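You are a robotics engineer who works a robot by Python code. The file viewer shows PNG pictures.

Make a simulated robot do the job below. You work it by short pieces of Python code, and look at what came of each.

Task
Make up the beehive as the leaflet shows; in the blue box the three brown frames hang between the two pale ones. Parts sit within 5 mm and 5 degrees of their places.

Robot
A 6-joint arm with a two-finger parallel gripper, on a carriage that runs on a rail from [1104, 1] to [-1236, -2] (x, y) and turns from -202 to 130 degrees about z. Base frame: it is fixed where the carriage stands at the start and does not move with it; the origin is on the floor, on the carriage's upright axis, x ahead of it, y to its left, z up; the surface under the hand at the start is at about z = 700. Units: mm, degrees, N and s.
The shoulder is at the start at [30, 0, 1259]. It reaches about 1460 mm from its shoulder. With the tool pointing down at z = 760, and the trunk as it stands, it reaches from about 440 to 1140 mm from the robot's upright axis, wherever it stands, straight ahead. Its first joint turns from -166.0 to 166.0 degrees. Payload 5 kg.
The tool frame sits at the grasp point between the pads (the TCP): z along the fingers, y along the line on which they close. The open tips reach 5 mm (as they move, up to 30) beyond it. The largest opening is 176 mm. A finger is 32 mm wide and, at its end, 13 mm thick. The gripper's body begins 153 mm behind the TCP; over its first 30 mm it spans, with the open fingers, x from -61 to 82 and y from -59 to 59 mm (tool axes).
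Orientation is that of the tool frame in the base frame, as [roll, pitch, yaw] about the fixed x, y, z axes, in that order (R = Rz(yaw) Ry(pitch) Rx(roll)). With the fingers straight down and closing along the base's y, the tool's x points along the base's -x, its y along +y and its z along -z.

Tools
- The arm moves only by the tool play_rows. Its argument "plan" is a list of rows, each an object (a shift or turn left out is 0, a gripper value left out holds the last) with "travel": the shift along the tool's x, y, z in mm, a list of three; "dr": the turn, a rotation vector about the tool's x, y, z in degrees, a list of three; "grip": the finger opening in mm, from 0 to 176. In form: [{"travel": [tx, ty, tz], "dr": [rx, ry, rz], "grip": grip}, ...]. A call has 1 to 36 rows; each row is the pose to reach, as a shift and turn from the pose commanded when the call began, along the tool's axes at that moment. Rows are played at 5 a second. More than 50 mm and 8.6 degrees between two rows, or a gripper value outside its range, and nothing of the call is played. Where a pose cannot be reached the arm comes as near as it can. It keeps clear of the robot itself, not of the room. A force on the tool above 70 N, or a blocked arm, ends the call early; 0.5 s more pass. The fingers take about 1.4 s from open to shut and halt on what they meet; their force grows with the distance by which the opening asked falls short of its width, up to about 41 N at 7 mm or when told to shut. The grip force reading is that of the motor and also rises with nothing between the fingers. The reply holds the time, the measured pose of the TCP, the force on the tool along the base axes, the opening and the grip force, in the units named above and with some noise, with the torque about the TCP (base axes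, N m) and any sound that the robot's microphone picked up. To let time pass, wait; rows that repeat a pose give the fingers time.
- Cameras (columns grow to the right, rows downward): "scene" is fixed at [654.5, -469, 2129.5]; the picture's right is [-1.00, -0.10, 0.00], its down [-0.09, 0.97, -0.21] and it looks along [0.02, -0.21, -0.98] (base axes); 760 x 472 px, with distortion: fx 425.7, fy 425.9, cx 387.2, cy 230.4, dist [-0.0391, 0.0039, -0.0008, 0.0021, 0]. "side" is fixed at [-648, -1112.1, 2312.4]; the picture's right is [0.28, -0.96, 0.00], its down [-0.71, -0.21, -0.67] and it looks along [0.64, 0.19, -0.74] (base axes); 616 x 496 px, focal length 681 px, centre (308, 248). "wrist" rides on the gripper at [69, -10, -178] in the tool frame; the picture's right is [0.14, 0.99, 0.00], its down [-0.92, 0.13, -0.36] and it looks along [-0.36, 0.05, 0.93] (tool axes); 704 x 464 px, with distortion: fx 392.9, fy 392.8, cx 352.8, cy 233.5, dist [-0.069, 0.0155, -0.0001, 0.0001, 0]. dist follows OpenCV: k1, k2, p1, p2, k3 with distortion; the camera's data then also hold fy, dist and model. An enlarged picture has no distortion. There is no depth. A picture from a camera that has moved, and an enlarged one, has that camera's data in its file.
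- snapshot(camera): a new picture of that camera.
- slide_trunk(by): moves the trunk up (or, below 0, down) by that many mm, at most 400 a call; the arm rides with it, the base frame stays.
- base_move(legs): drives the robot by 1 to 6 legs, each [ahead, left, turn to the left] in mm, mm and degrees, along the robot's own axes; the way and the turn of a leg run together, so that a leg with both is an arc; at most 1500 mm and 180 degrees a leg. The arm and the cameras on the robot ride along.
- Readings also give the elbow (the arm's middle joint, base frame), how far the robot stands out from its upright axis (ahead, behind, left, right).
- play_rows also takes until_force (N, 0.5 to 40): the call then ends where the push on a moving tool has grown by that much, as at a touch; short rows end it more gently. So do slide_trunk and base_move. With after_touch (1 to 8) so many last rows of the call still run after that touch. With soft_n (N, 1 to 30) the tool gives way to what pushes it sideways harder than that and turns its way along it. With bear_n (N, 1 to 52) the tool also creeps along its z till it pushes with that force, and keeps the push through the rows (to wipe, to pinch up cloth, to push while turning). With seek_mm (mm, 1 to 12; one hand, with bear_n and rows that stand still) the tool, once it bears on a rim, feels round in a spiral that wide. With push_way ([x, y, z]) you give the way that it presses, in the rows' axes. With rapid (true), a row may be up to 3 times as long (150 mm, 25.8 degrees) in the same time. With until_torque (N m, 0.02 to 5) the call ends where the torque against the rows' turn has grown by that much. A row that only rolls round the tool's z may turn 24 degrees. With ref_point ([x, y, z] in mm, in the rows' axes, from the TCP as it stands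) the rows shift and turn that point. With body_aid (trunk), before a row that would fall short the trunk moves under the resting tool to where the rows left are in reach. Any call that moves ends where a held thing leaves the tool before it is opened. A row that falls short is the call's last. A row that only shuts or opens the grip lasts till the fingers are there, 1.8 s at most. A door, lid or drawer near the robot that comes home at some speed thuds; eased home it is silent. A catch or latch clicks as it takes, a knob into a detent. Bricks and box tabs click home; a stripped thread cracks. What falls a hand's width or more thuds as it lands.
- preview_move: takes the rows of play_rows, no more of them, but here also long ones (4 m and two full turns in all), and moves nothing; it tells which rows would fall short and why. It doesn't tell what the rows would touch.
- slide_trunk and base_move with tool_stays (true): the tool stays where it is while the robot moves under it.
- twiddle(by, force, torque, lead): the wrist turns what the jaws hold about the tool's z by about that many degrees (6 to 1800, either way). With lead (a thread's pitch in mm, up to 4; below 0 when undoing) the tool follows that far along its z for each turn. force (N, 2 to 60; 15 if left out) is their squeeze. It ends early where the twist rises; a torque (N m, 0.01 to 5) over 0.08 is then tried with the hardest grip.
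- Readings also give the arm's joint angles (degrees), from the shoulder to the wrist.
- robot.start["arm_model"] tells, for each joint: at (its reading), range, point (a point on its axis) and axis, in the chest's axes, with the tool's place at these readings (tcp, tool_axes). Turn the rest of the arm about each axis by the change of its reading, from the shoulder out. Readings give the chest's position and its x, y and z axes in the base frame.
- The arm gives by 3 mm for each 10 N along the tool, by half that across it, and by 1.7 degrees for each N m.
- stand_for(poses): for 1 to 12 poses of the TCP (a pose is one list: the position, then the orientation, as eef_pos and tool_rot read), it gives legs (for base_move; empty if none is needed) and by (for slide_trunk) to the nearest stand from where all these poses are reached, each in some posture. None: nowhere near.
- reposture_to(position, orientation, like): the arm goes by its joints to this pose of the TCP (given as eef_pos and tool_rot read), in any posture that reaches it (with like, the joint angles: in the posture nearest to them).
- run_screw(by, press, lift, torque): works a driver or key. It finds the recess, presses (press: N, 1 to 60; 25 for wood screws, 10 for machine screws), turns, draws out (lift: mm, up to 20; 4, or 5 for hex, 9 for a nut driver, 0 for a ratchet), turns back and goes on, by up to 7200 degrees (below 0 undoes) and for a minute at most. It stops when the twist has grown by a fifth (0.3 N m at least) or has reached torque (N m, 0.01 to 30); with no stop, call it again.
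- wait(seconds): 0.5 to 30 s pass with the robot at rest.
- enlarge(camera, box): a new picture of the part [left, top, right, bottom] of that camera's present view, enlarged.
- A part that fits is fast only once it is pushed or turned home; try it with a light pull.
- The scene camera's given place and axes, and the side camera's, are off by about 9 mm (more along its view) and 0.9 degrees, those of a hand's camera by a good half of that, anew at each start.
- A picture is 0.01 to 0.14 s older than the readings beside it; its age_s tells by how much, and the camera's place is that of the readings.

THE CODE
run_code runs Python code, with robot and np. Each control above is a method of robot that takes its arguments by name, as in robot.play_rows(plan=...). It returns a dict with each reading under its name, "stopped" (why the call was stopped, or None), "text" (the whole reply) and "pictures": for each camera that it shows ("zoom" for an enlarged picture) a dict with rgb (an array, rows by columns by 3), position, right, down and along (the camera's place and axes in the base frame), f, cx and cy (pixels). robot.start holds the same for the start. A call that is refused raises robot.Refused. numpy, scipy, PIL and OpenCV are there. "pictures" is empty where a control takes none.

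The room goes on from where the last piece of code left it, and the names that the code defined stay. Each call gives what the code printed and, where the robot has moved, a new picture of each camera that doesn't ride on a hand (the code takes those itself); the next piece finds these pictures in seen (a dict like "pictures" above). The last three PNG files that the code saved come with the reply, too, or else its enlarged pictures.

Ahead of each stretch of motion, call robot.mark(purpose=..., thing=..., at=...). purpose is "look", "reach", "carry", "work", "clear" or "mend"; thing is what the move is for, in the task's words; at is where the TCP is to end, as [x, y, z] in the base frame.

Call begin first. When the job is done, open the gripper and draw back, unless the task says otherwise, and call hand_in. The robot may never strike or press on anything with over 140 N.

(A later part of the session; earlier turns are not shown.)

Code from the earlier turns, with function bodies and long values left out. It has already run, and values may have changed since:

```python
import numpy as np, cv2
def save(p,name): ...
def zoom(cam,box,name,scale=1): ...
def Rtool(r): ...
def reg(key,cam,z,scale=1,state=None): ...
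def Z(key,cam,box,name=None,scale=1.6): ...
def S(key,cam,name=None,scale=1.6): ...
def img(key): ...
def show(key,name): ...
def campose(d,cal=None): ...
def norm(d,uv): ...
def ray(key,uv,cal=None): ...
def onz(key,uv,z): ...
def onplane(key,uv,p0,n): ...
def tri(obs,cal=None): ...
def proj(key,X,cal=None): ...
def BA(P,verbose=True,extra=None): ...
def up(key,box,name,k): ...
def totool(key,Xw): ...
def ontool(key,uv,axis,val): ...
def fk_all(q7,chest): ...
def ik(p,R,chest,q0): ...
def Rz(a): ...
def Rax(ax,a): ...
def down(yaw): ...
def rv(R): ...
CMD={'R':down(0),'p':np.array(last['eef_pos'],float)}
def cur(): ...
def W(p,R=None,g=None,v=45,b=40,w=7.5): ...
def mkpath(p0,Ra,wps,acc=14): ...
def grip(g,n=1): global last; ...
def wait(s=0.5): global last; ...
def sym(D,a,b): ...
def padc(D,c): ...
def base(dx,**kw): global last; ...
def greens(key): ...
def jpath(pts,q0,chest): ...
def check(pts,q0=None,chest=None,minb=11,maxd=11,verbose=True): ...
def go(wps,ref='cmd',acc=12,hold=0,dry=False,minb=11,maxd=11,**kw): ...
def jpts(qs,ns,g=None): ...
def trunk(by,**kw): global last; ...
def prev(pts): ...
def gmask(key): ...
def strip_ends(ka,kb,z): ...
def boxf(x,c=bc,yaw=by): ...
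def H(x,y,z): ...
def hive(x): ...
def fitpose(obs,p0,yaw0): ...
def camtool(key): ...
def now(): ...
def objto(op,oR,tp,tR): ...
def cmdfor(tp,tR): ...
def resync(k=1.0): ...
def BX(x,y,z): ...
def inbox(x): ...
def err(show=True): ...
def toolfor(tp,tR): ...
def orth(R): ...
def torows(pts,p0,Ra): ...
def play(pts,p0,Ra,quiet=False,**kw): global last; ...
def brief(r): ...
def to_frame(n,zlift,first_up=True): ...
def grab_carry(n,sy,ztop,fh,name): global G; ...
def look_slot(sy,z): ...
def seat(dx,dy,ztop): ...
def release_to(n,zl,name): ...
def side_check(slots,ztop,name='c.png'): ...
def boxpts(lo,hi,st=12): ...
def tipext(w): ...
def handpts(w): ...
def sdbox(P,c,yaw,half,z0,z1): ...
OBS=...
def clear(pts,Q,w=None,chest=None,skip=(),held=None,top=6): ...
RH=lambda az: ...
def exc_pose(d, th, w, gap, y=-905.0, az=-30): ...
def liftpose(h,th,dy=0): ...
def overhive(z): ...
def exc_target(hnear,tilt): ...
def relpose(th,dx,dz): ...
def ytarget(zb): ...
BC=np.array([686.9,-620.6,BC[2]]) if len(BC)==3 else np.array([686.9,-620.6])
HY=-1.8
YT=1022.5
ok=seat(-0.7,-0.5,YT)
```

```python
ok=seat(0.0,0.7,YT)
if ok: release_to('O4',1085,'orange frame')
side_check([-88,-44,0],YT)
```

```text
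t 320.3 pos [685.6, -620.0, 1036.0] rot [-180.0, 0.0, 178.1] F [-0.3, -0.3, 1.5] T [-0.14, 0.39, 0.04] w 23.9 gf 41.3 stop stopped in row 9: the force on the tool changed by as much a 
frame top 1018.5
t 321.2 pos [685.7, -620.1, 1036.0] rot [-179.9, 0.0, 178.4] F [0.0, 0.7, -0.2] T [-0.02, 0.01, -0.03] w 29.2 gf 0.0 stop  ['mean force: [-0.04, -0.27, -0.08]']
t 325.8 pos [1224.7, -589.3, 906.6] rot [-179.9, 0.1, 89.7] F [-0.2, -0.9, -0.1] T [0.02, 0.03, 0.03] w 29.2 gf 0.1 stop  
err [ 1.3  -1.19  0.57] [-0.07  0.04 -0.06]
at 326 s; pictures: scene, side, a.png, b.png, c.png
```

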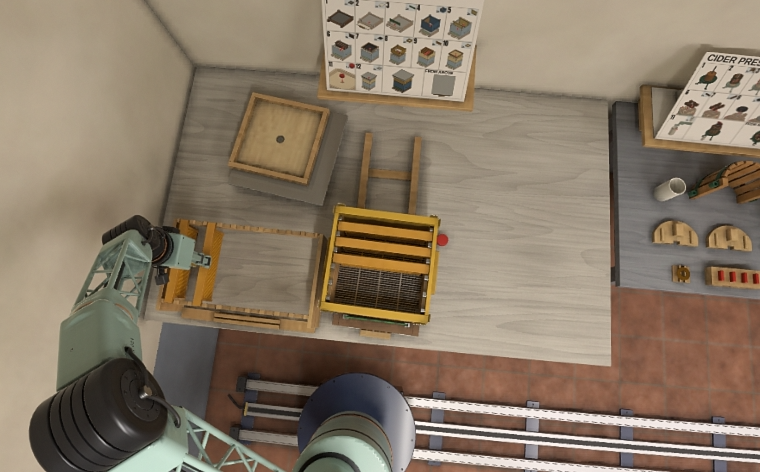

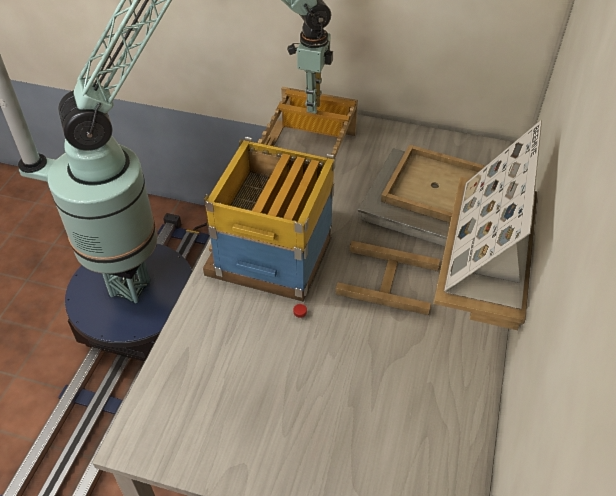

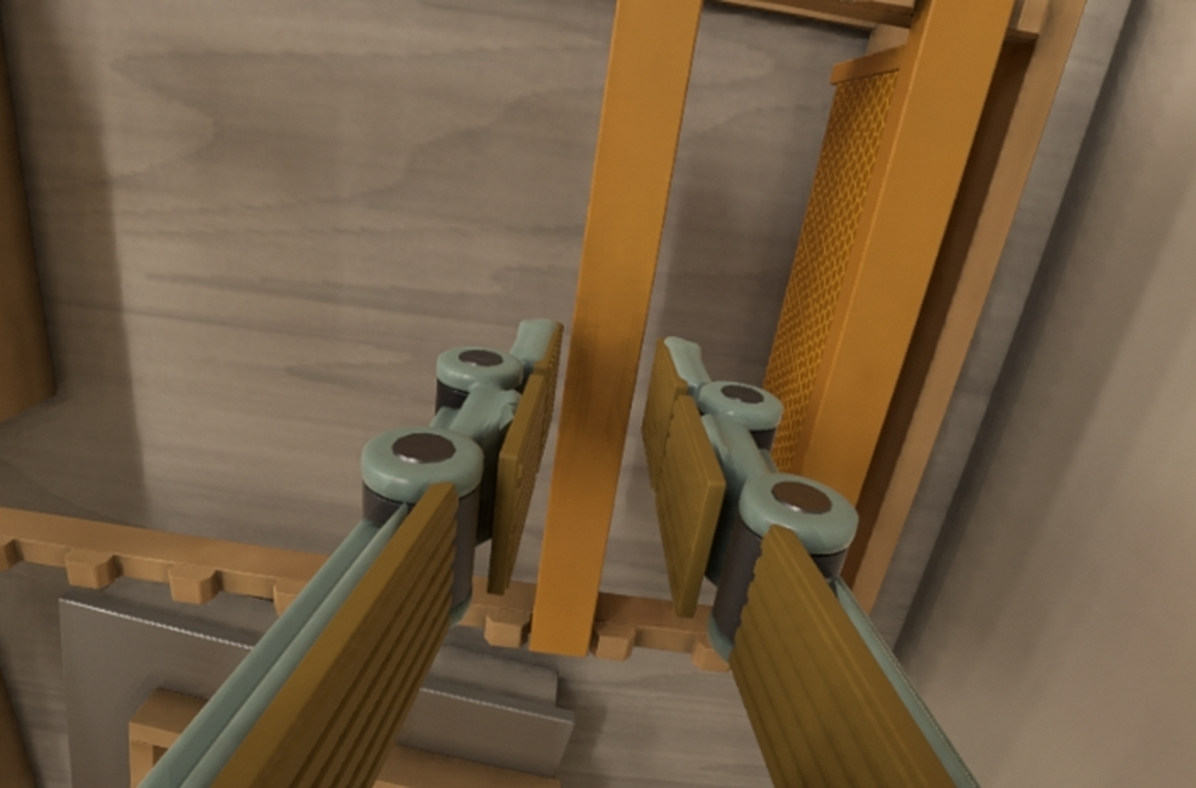

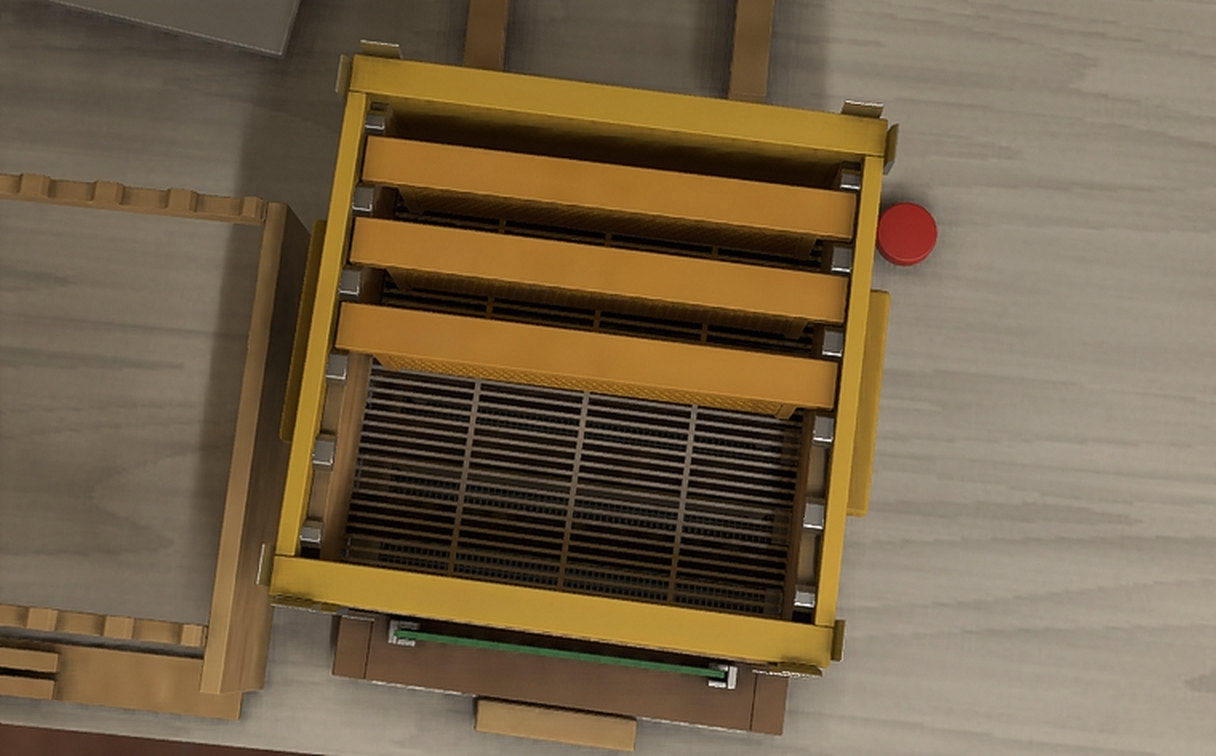

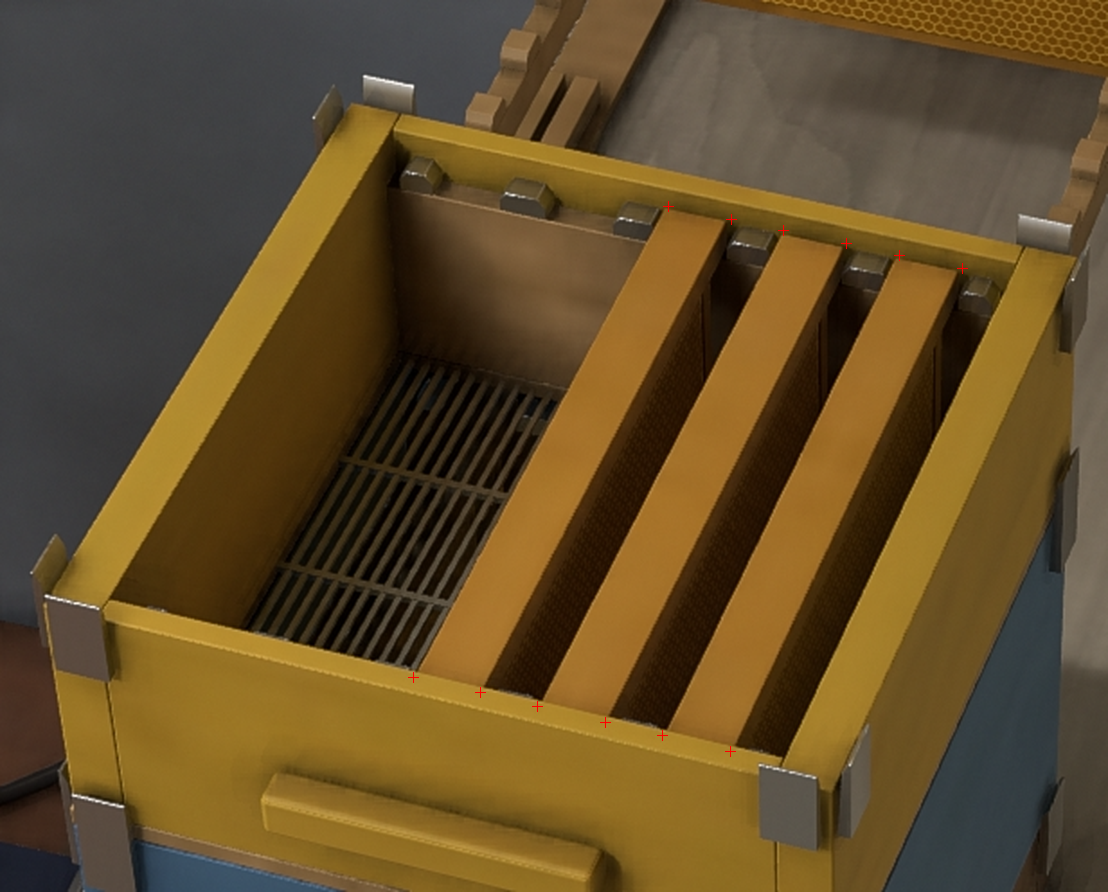

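```python
grab_carry('O4',44,YT,88,'orange frame'); look_slot(44,cur()[0][2]-G['o'][2])
```

```text
t 327.1 pos [1224.2, -586.6, 888.3] rot [-179.9, 0.0, 89.7] F [0.4, -0.7, -0.1] T [-0.02, -0.03, 0.01] w 29.2 gf 0.1 stop  
t 327.8 pos [1224.2, -586.7, 888.2] rot [-179.9, 0.0, 89.7] F [-0.1, -0.5, 0.0] T [0.0, 0.02, -0.02] w 24.1 gf 41.3 stop  ['mean force: [0.39, 0.06, 0.0]']
frame in tool [-0.66  0.   20.01]
check True 28 rows; min bend 41.0 max step [3.6 2.4 0.  2.1 0.  3.5 9.7] err 0.0 end [ 98.  13.   0. 116.   0.  51. -97.] elbow range 100.0 116.0
t 333.9 pos [687.7, -576.6, 1063.3] rot [-179.8, 0.2, 178.3] F [0.8, -0.5, -0.3] T [-0.03, 0.0, -0.02] w 24.1 gf 40.5 stop  
err [-0.17  0.37  0.28] [-0.18 -0.14 -0.09]
at 334 s; pictures: scene, side, a.png, b.png
```

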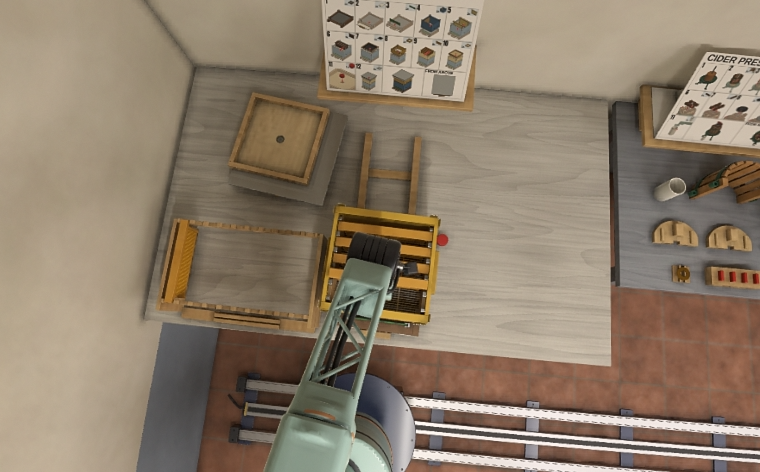

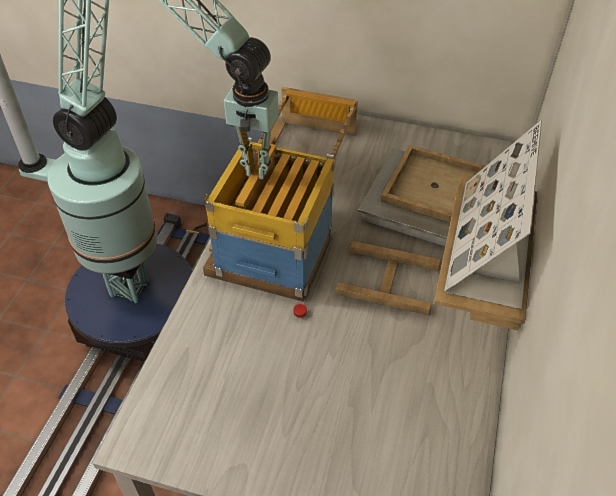

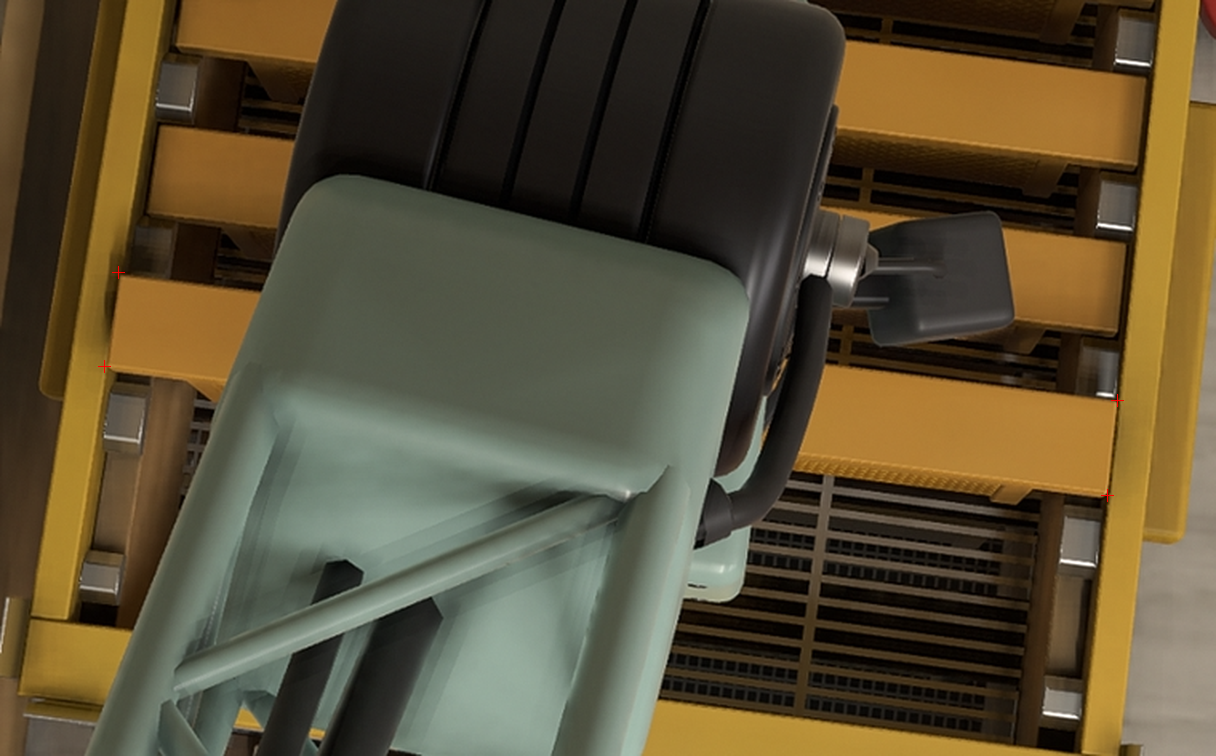

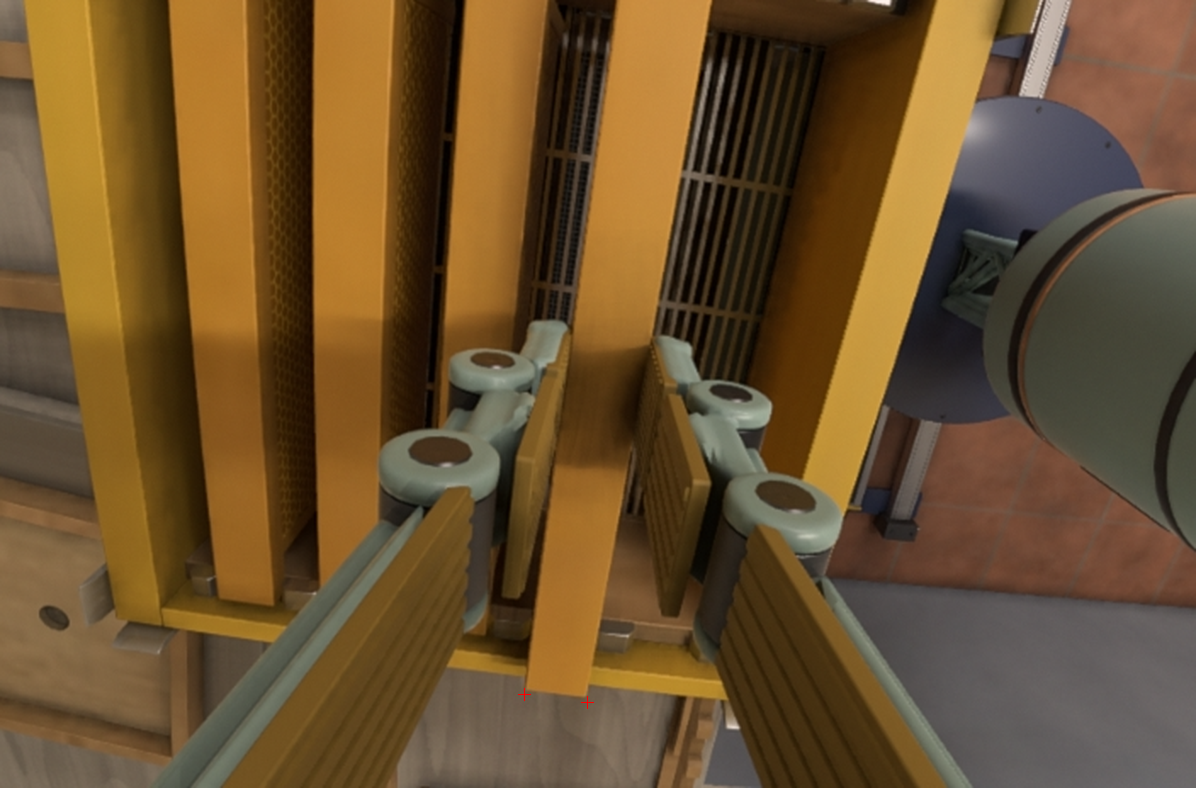

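```python
ok=seat(0.1,0.0,YT)
if ok: release_to('O5',1085,'orange frame')
side_check([-88,-44,0,44],YT)
```

```text
t 336.4 pos [687.3, -575.4, 1036.4] rot [-179.9, 0.2, 178.3] F [-0.1, 0.0, -0.7] T [-0.02, 0.03, -0.02] w 24.1 gf 40.4 stop stopped in row 10: the force on the tool changed by as much  
frame top 1016.4
t 337.0 pos [687.4, -575.5, 1036.3] rot [-179.9, 0.2, 178.3] F [0.5, -0.3, 0.1] T [-0.01, 0.0, -0.03] w 29.3 gf 0.0 stop  ['mean force: [-0.06, -0.29, -0.05]']
t 341.9 pos [1312.4, -589.5, 907.7] rot [-180.0, 0.1, 89.7] F [-0.8, 0.6, -0.5] T [-0.02, -0.03, 0.0] w 29.3 gf 0.1 stop  
err [ 0.79 -0.64  1.19] [-0.13  0.01 -0.02]
at 342 s; pictures: scene, side, a.png, b.png, c.png
```

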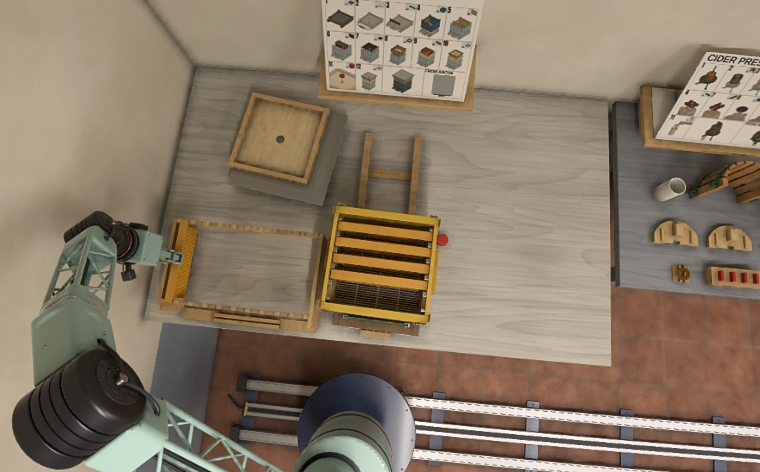

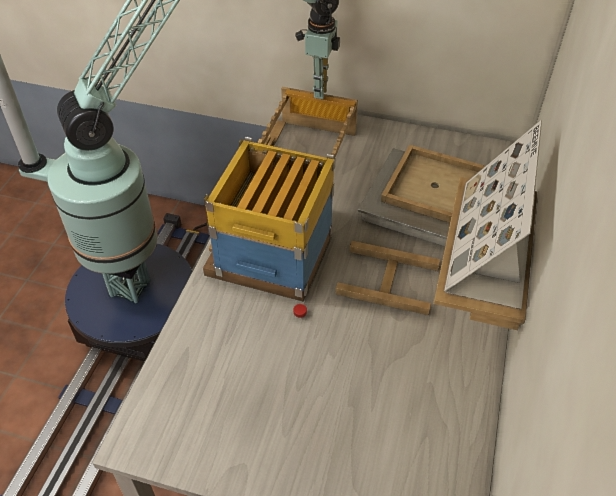

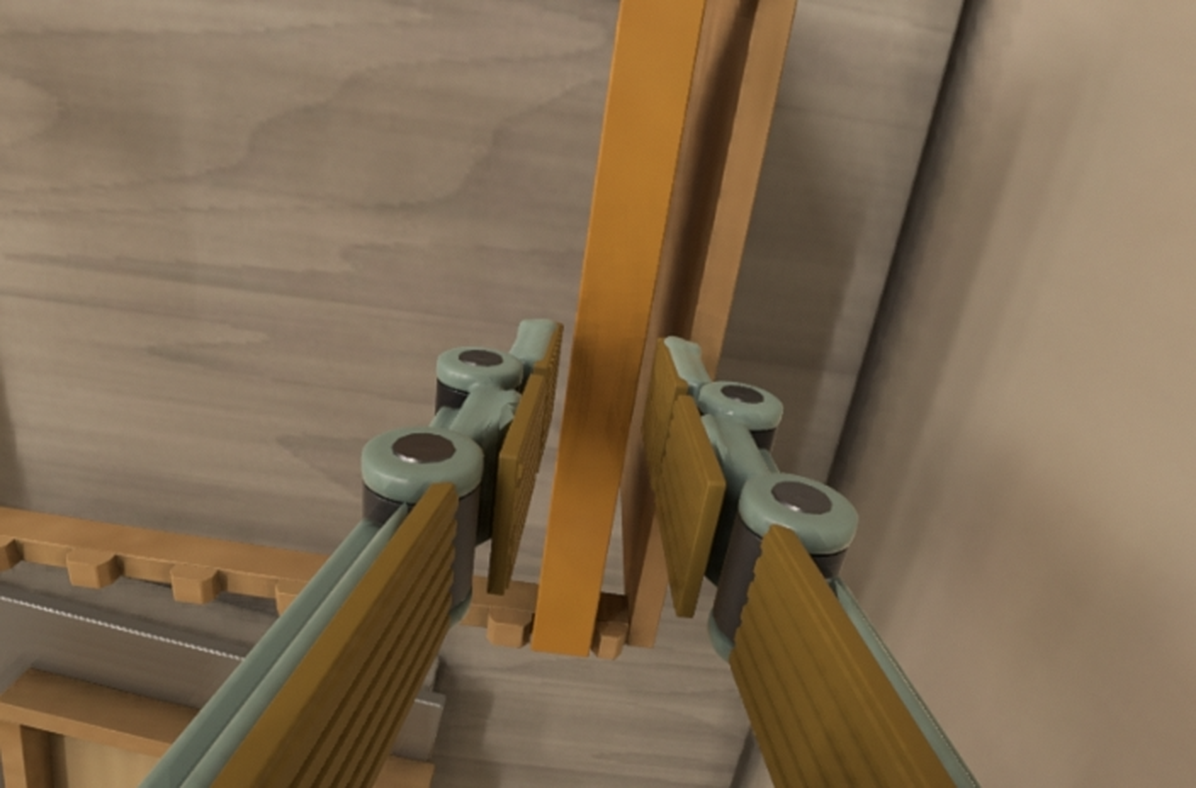

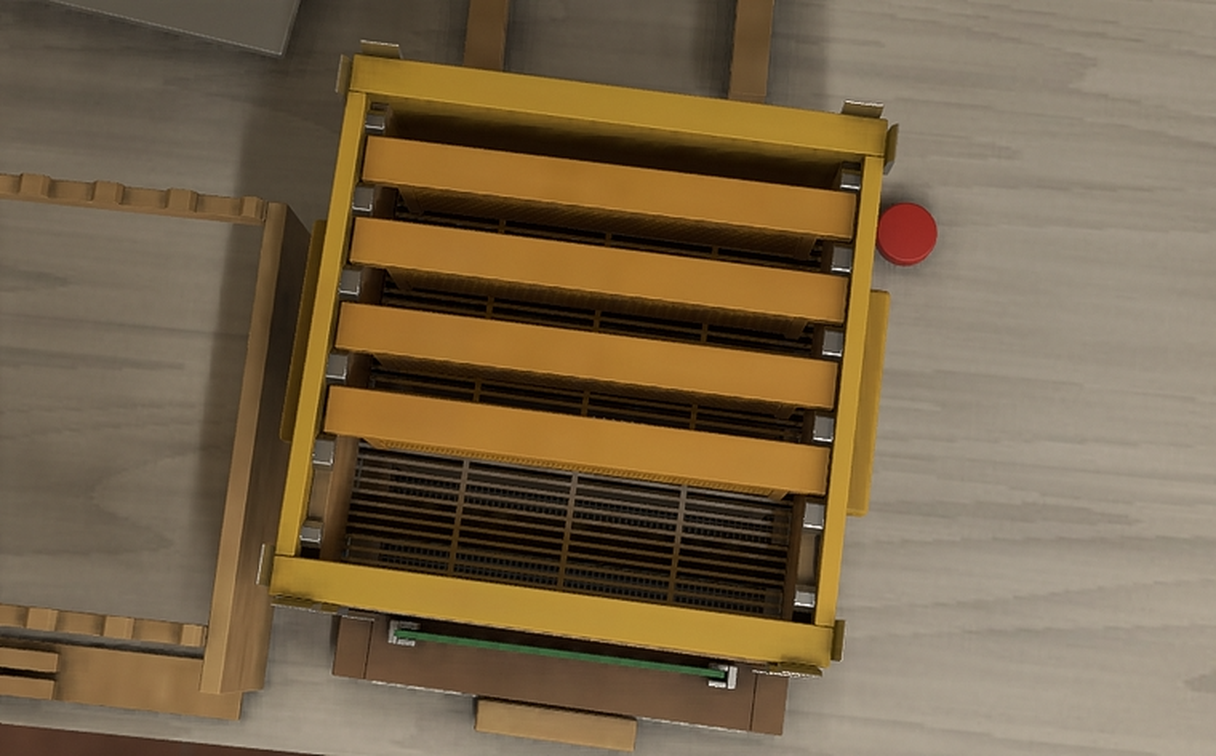

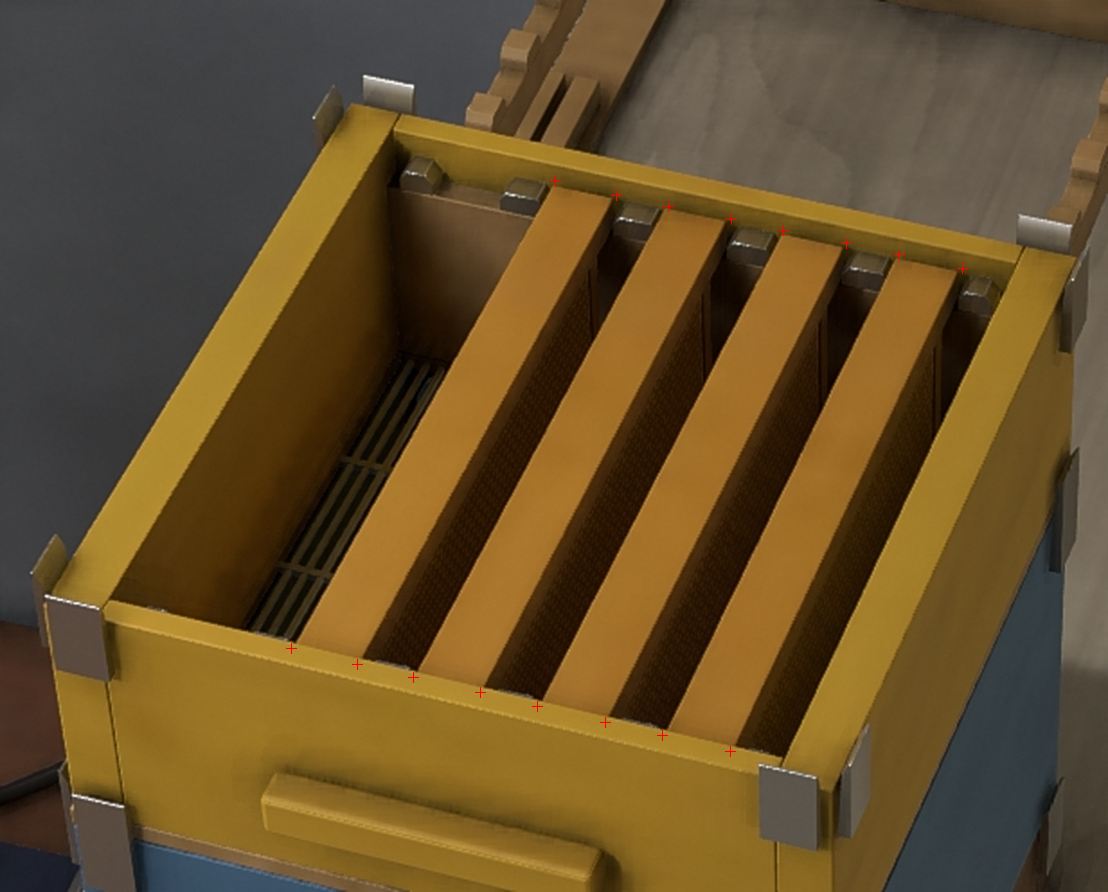

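```python
print([ontool('wh',uv,2,49.5).round(1) for uv in [(757,2),(795,2),(627,646),(653,646)]])
grab_carry('O5',88,YT,88,'orange frame'); look_slot(88,cur()[0][2]-G['o'][2])
```

```text
[array([116.5,  26.3,  49.5]), array([118.2,  37.4,  49.5]), array([-123.9,   25.5,   49.5]), array([-122.2,   36.4,   49.5])]
t 343.3 pos [1311.6, -589.5, 887.3] rot [179.9, 0.1, 89.7] F [0.7, 0.9, -0.9] T [-0.07, -0.03, -0.02] w 29.3 gf 0.0 stop  
t 344.0 pos [1312.1, -589.4, 887.3] rot [179.9, 0.2, 89.7] F [1.7, -0.8, -0.7] T [-0.04, -0.02, -0.13] w 23.8 gf 41.1 stop  ['mean force: [0.83, 0.1, 0.37]']
frame in tool [ 1.24  0.   19.29]
check True 30 rows; min bend 45.4 max step [3.9 2.5 0.  2.3 0.  3.3 9.1] err 0.0 end [ 99.  10.   0. 121.   0.  49. -97.] elbow range 92.0 121.0
t 350.3 pos [690.4, -533.2, 1061.1] rot [-179.9, 0.1, 178.1] F [0.8, 0.3, -1.9] T [0.01, -0.02, 0.01] w 23.8 gf 40.7 stop  
err [ 0.33  0.17 -0.44] [-0.1 -0.1 -0.3]
at 350 s; pictures: scene, side, a.png, b.png
```

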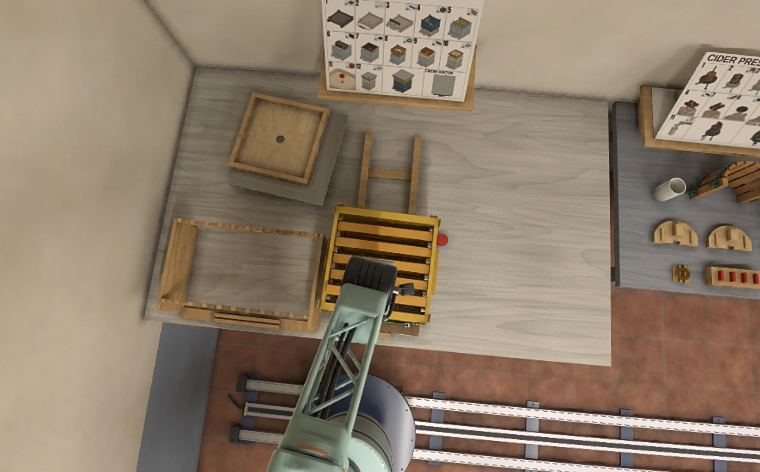

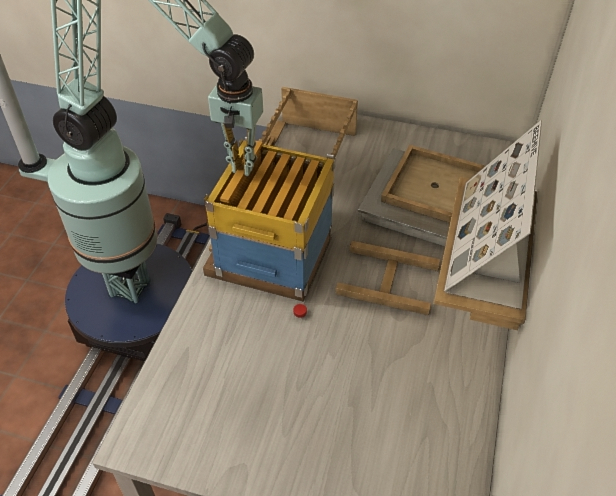

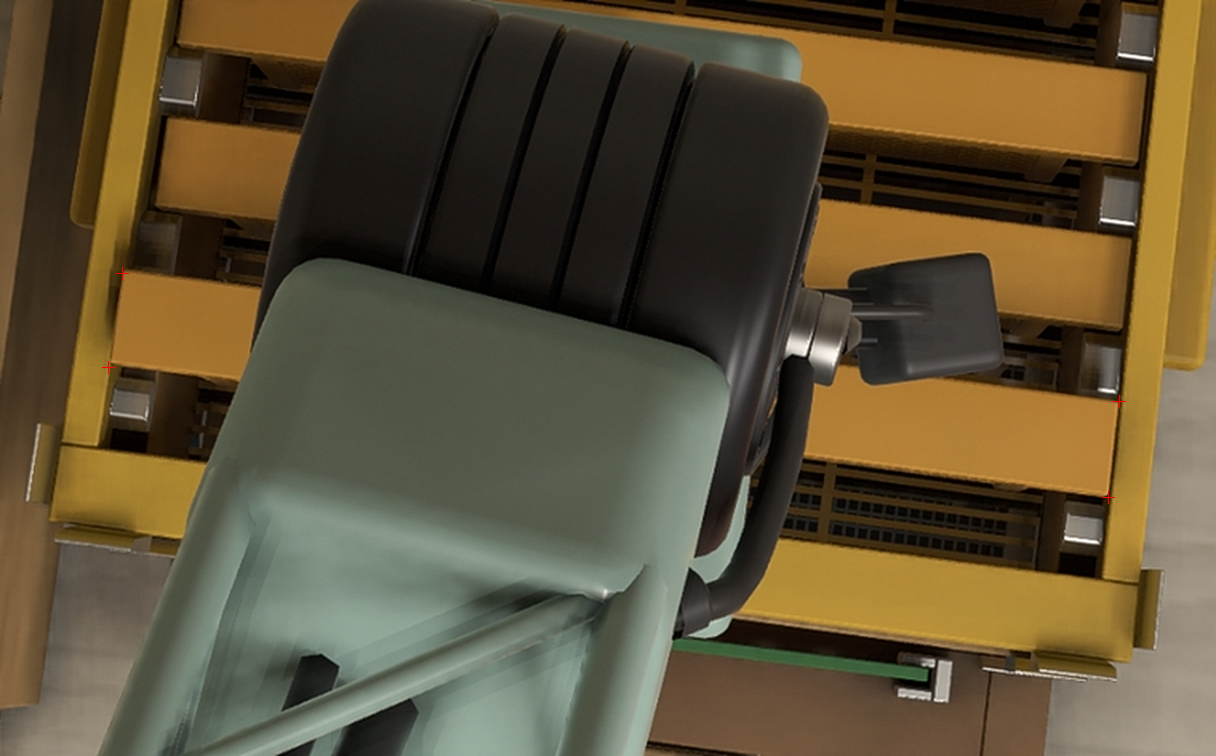

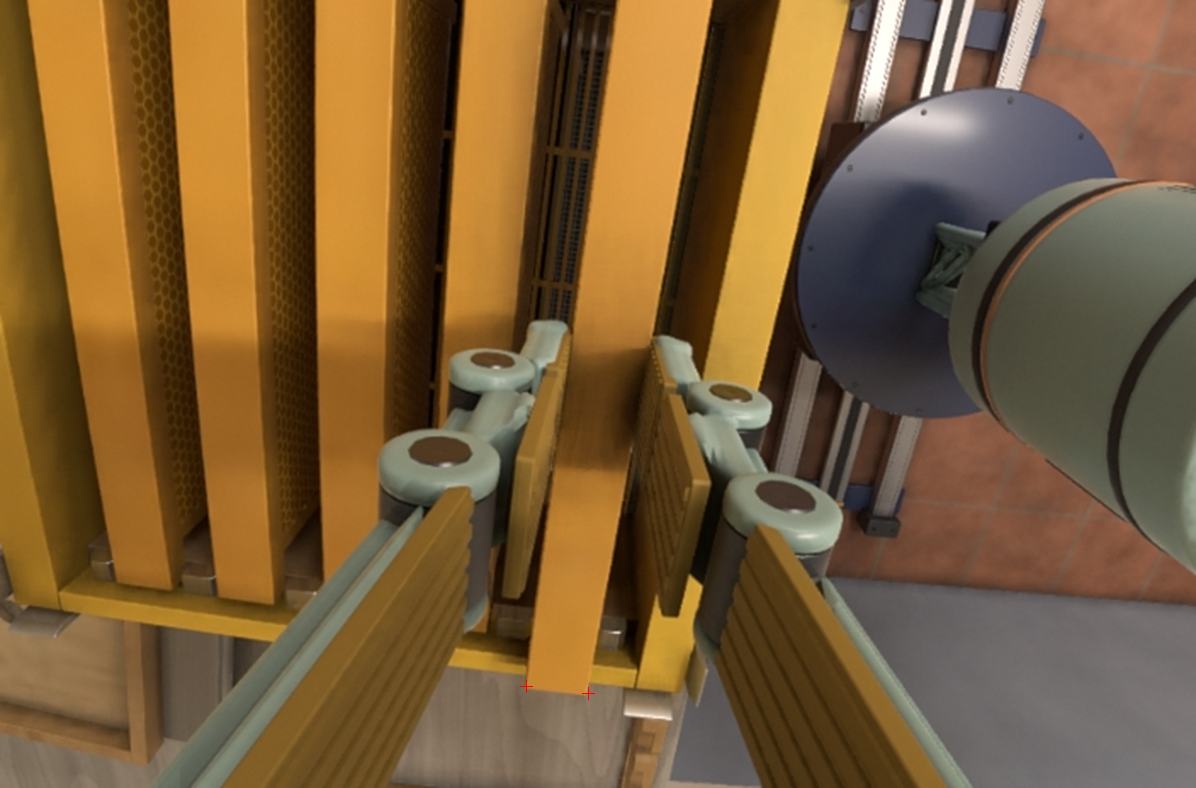

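```python
ok=seat(0.0,0.3,YT)
if ok: release_to(None,1085,'orange frame')
print(ok)
Z('sc1','scene',[215,85,360,212],'a.png',1.6); Z('dc1','side',[345,135,490,260],'b.png',1.8); Z('sl1','scene',[320,0,485,105],'c.png',1.6)
```

```text
t 352.5 pos [690.9, -532.7, 1035.8] rot [-179.9, 0.1, 178.0] F [-0.4, 0.9, 2.0] T [0.05, -0.11, -0.09] w 23.8 gf 41.2 stop  
frame top 1016.5
t 353.0 pos [690.6, -533.6, 1036.4] rot [-179.9, 0.2, 178.2] F [-0.1, -2.3, 1.9] T [0.06, 0.0, -0.02] w 28.6 gf 0.0 stop  ['mean force: [0.03, -0.58, 2.28]']
True
at 353 s; pictures: scene, side, a.png, b.png, c.png
```

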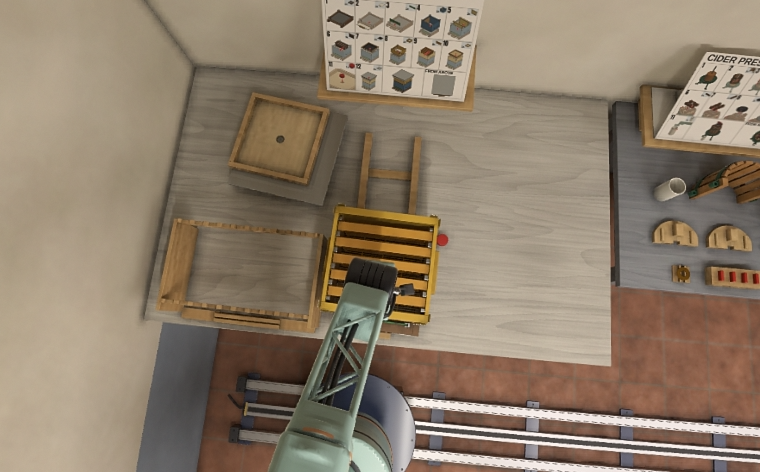

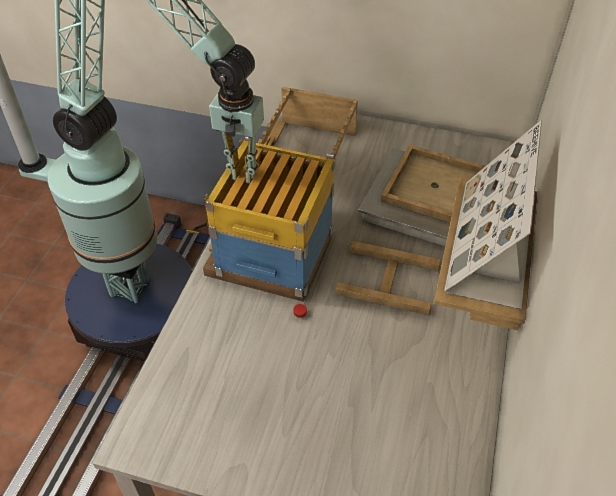

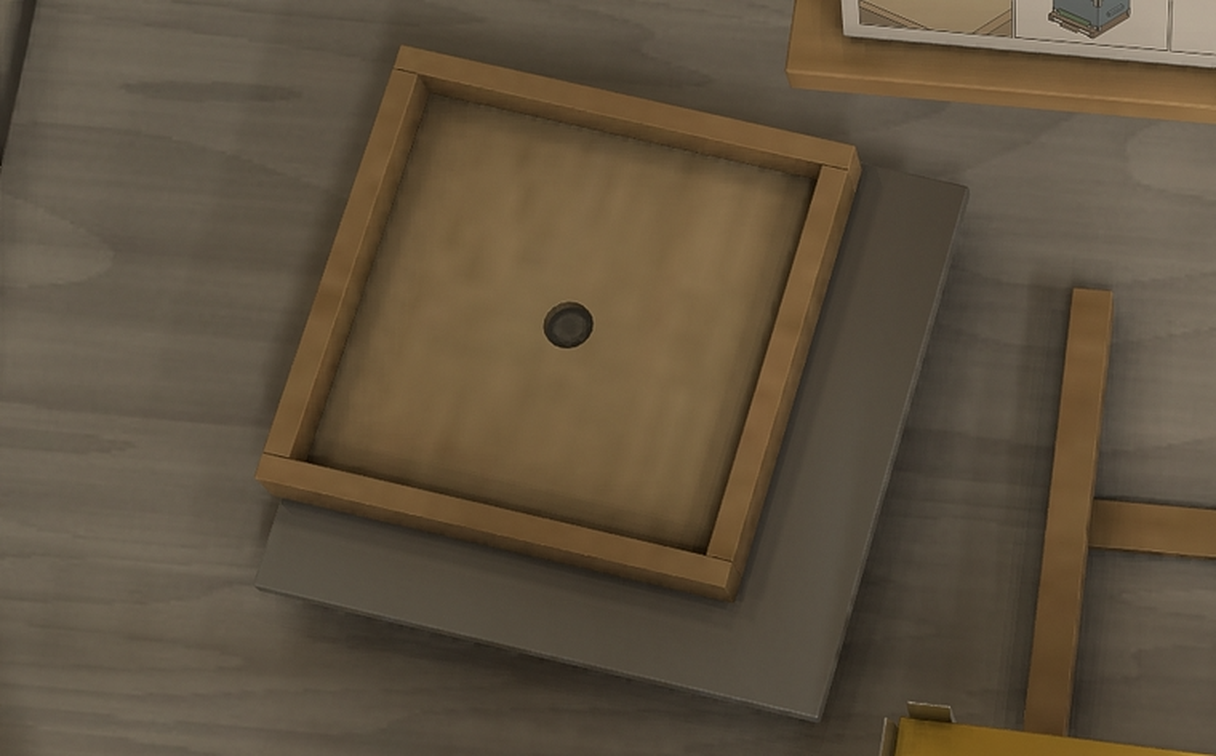

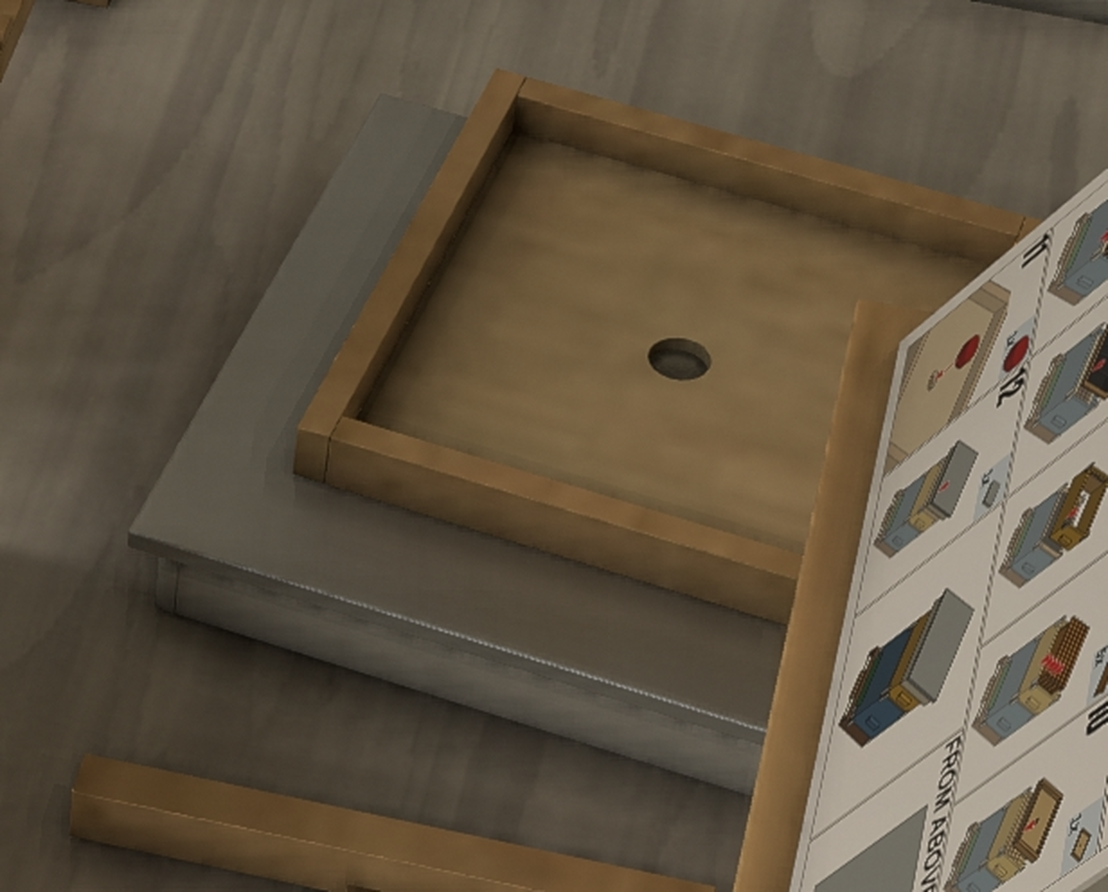

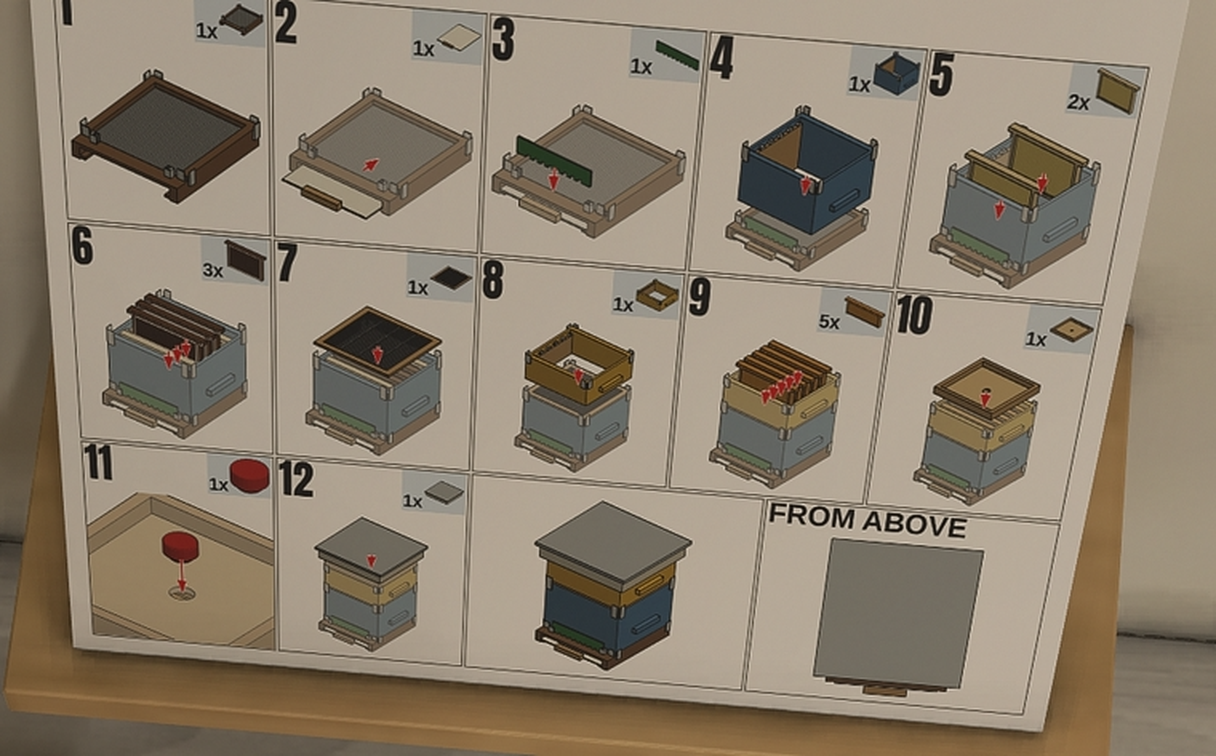

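```python
cp,cR=fitpose([('sc1',(401,45),(140,-140,0)),('sc1',(854,146),(-140,-140,0)),('sc1',(724,587),(-140,140,0)),('sc1',(256,478),(140,140,0)),('dc1',(497,68),(140,140,0)),('dc1',(297,431),(-140,140,0))],[1084,-1050,789],-8.5); print(cp,rv(cR))
CY=rv(cR)[2]
for uv in [(418,74),(822,164),(707,555),(289,459)]: print(Rz(-CY)@(onz('sc1',uv,cp[2])-cp))
print('bottom',tri([('sc1',(733,601)),('dc1',(294,473))]),'floor',tri([('sc1',(429,94)),('dc1',(514,131))])[0] if 0 else tri([('sc1',(311,459)),('dc1',(514,131))]),'hole',tri([('sc1',(568.5,325)),('dc1',(680,359))]))
print('hole dia',np.linalg.norm(onz('sc1',(544,325),767)-onz('sc1',(593,325),767)))
print('roof')
for o_ in ([('sc1',(820,718)),('dc1',(130,531)),('wr2',(99,420))],[('sc1',(255,586)),('dc1',(380,95)),('wr2',(1112,643))],[('sc1',(968,186)),('wr1',(623,703)),('we2',(406,733))]): print(tri(o_))
print(onz('wr2',(1052,536),701.7),onz('wr1',(483,640),701.7),onz('dc1',(157,607),701.7),onz('dc1',(750,795),701.7))
```

```text
res [0.9 1.4 0.8 3.9 2.4 0.8]
[ 1085.43 -1050.87   784.92] [ 0.45 -0.26 -8.07]
[ 123.74 -123.91   -0.  ]
[-124.38 -123.88    0.  ]
[-124.82  123.83    0.  ]
[123.74 124.28   0.  ]
bottom (array([ 966.9 , -893.08,  758.57]), [0.0, 0.0]) floor (array([1216.16, -948.63,  774.91]), [1.3, 1.3]) hole (array([ 1084.6 , -1050.34,   765.71]), [0.6, 0.6])
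hole dia 28.764837741624795
roof
(array([ 908.8 , -829.06,  757.56]), [0.5, 1.0, 0.7])
(array([1243.63, -876.54,  757.18]), [0.3, 1.0, 0.8])
(array([  862.68, -1164.95,   753.5 ]), [0.9, 2.1, 1.5])
[1229.82 -886.75  701.7 ] [  868.26 -1146.79   701.7 ] [ 920.95 -843.    701.7 ] [  880.51 -1123.89   701.7 ]
at 353 s; pictures: none, as the robot has not moved
```

```python
CC=np.array([1085.0,-1050.6,0]); gp=CC+Rz(CY)@[0,132,0]+[0,0,794.5]; Rg=down(CY); c=CMD['p'].copy()
OBS['hive']=(BC[:2],HY,[153,146],700,1037)
wp=[W([c[0],c[1],1088],CMD['R'],v=22,b=18),W([900,-730,1088],down(-5),v=44,b=60),W(gp+[0,0,85],Rg,v=44,b=35),W(gp+[0,0,30],Rg,v=25)]
pts,Q=go(wp,dry=True); clear(pts[3:],Q[3:],29); assert prev(pts)
robot.mark(purpose='reach',thing='crown board',at=list(gp))
go(wp,hold=1); err(); S('wc1','wrist','a.png',1.7); Z('sh','scene',[315,195,455,340],'b.png',1.6); side_check([-88,-44,0,44,88],YT)
```

```text
check True 22 rows; min bend 46.3 max step [3.1 3.6 0.  4.4 0.  2.7 3.6] err 0.0 end [ 70.  55.   0.  67.   0.  58. -62.] elbow range 67.0 123.0
[((6.3, 18), ('tips', 'crown')), ((21.8, 4), ('tips', 'hive')), ((37.3, 18), ('tips', 'roof')), ((44.3, 18), ('knuckles', 'crown')), ((59.8, 0), ('knuckles', 'hive')), ((75.3, 18), ('knuckles', 'roof'))]
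every row is in reach
t 357.8 pos [1102.7, -920.7, 823.4] rot [180.0, -0.1, 172.0] F [-0.2, -0.3, 0.3] T [-0.01, 0.02, 0.02] w 29.0 gf 0.0 stop  
err [-1.09 -0.24 -0.48] [0.02 0.07 0.1 ]
at 358 s; pictures: scene, side, a.png, b.png, c.png
```

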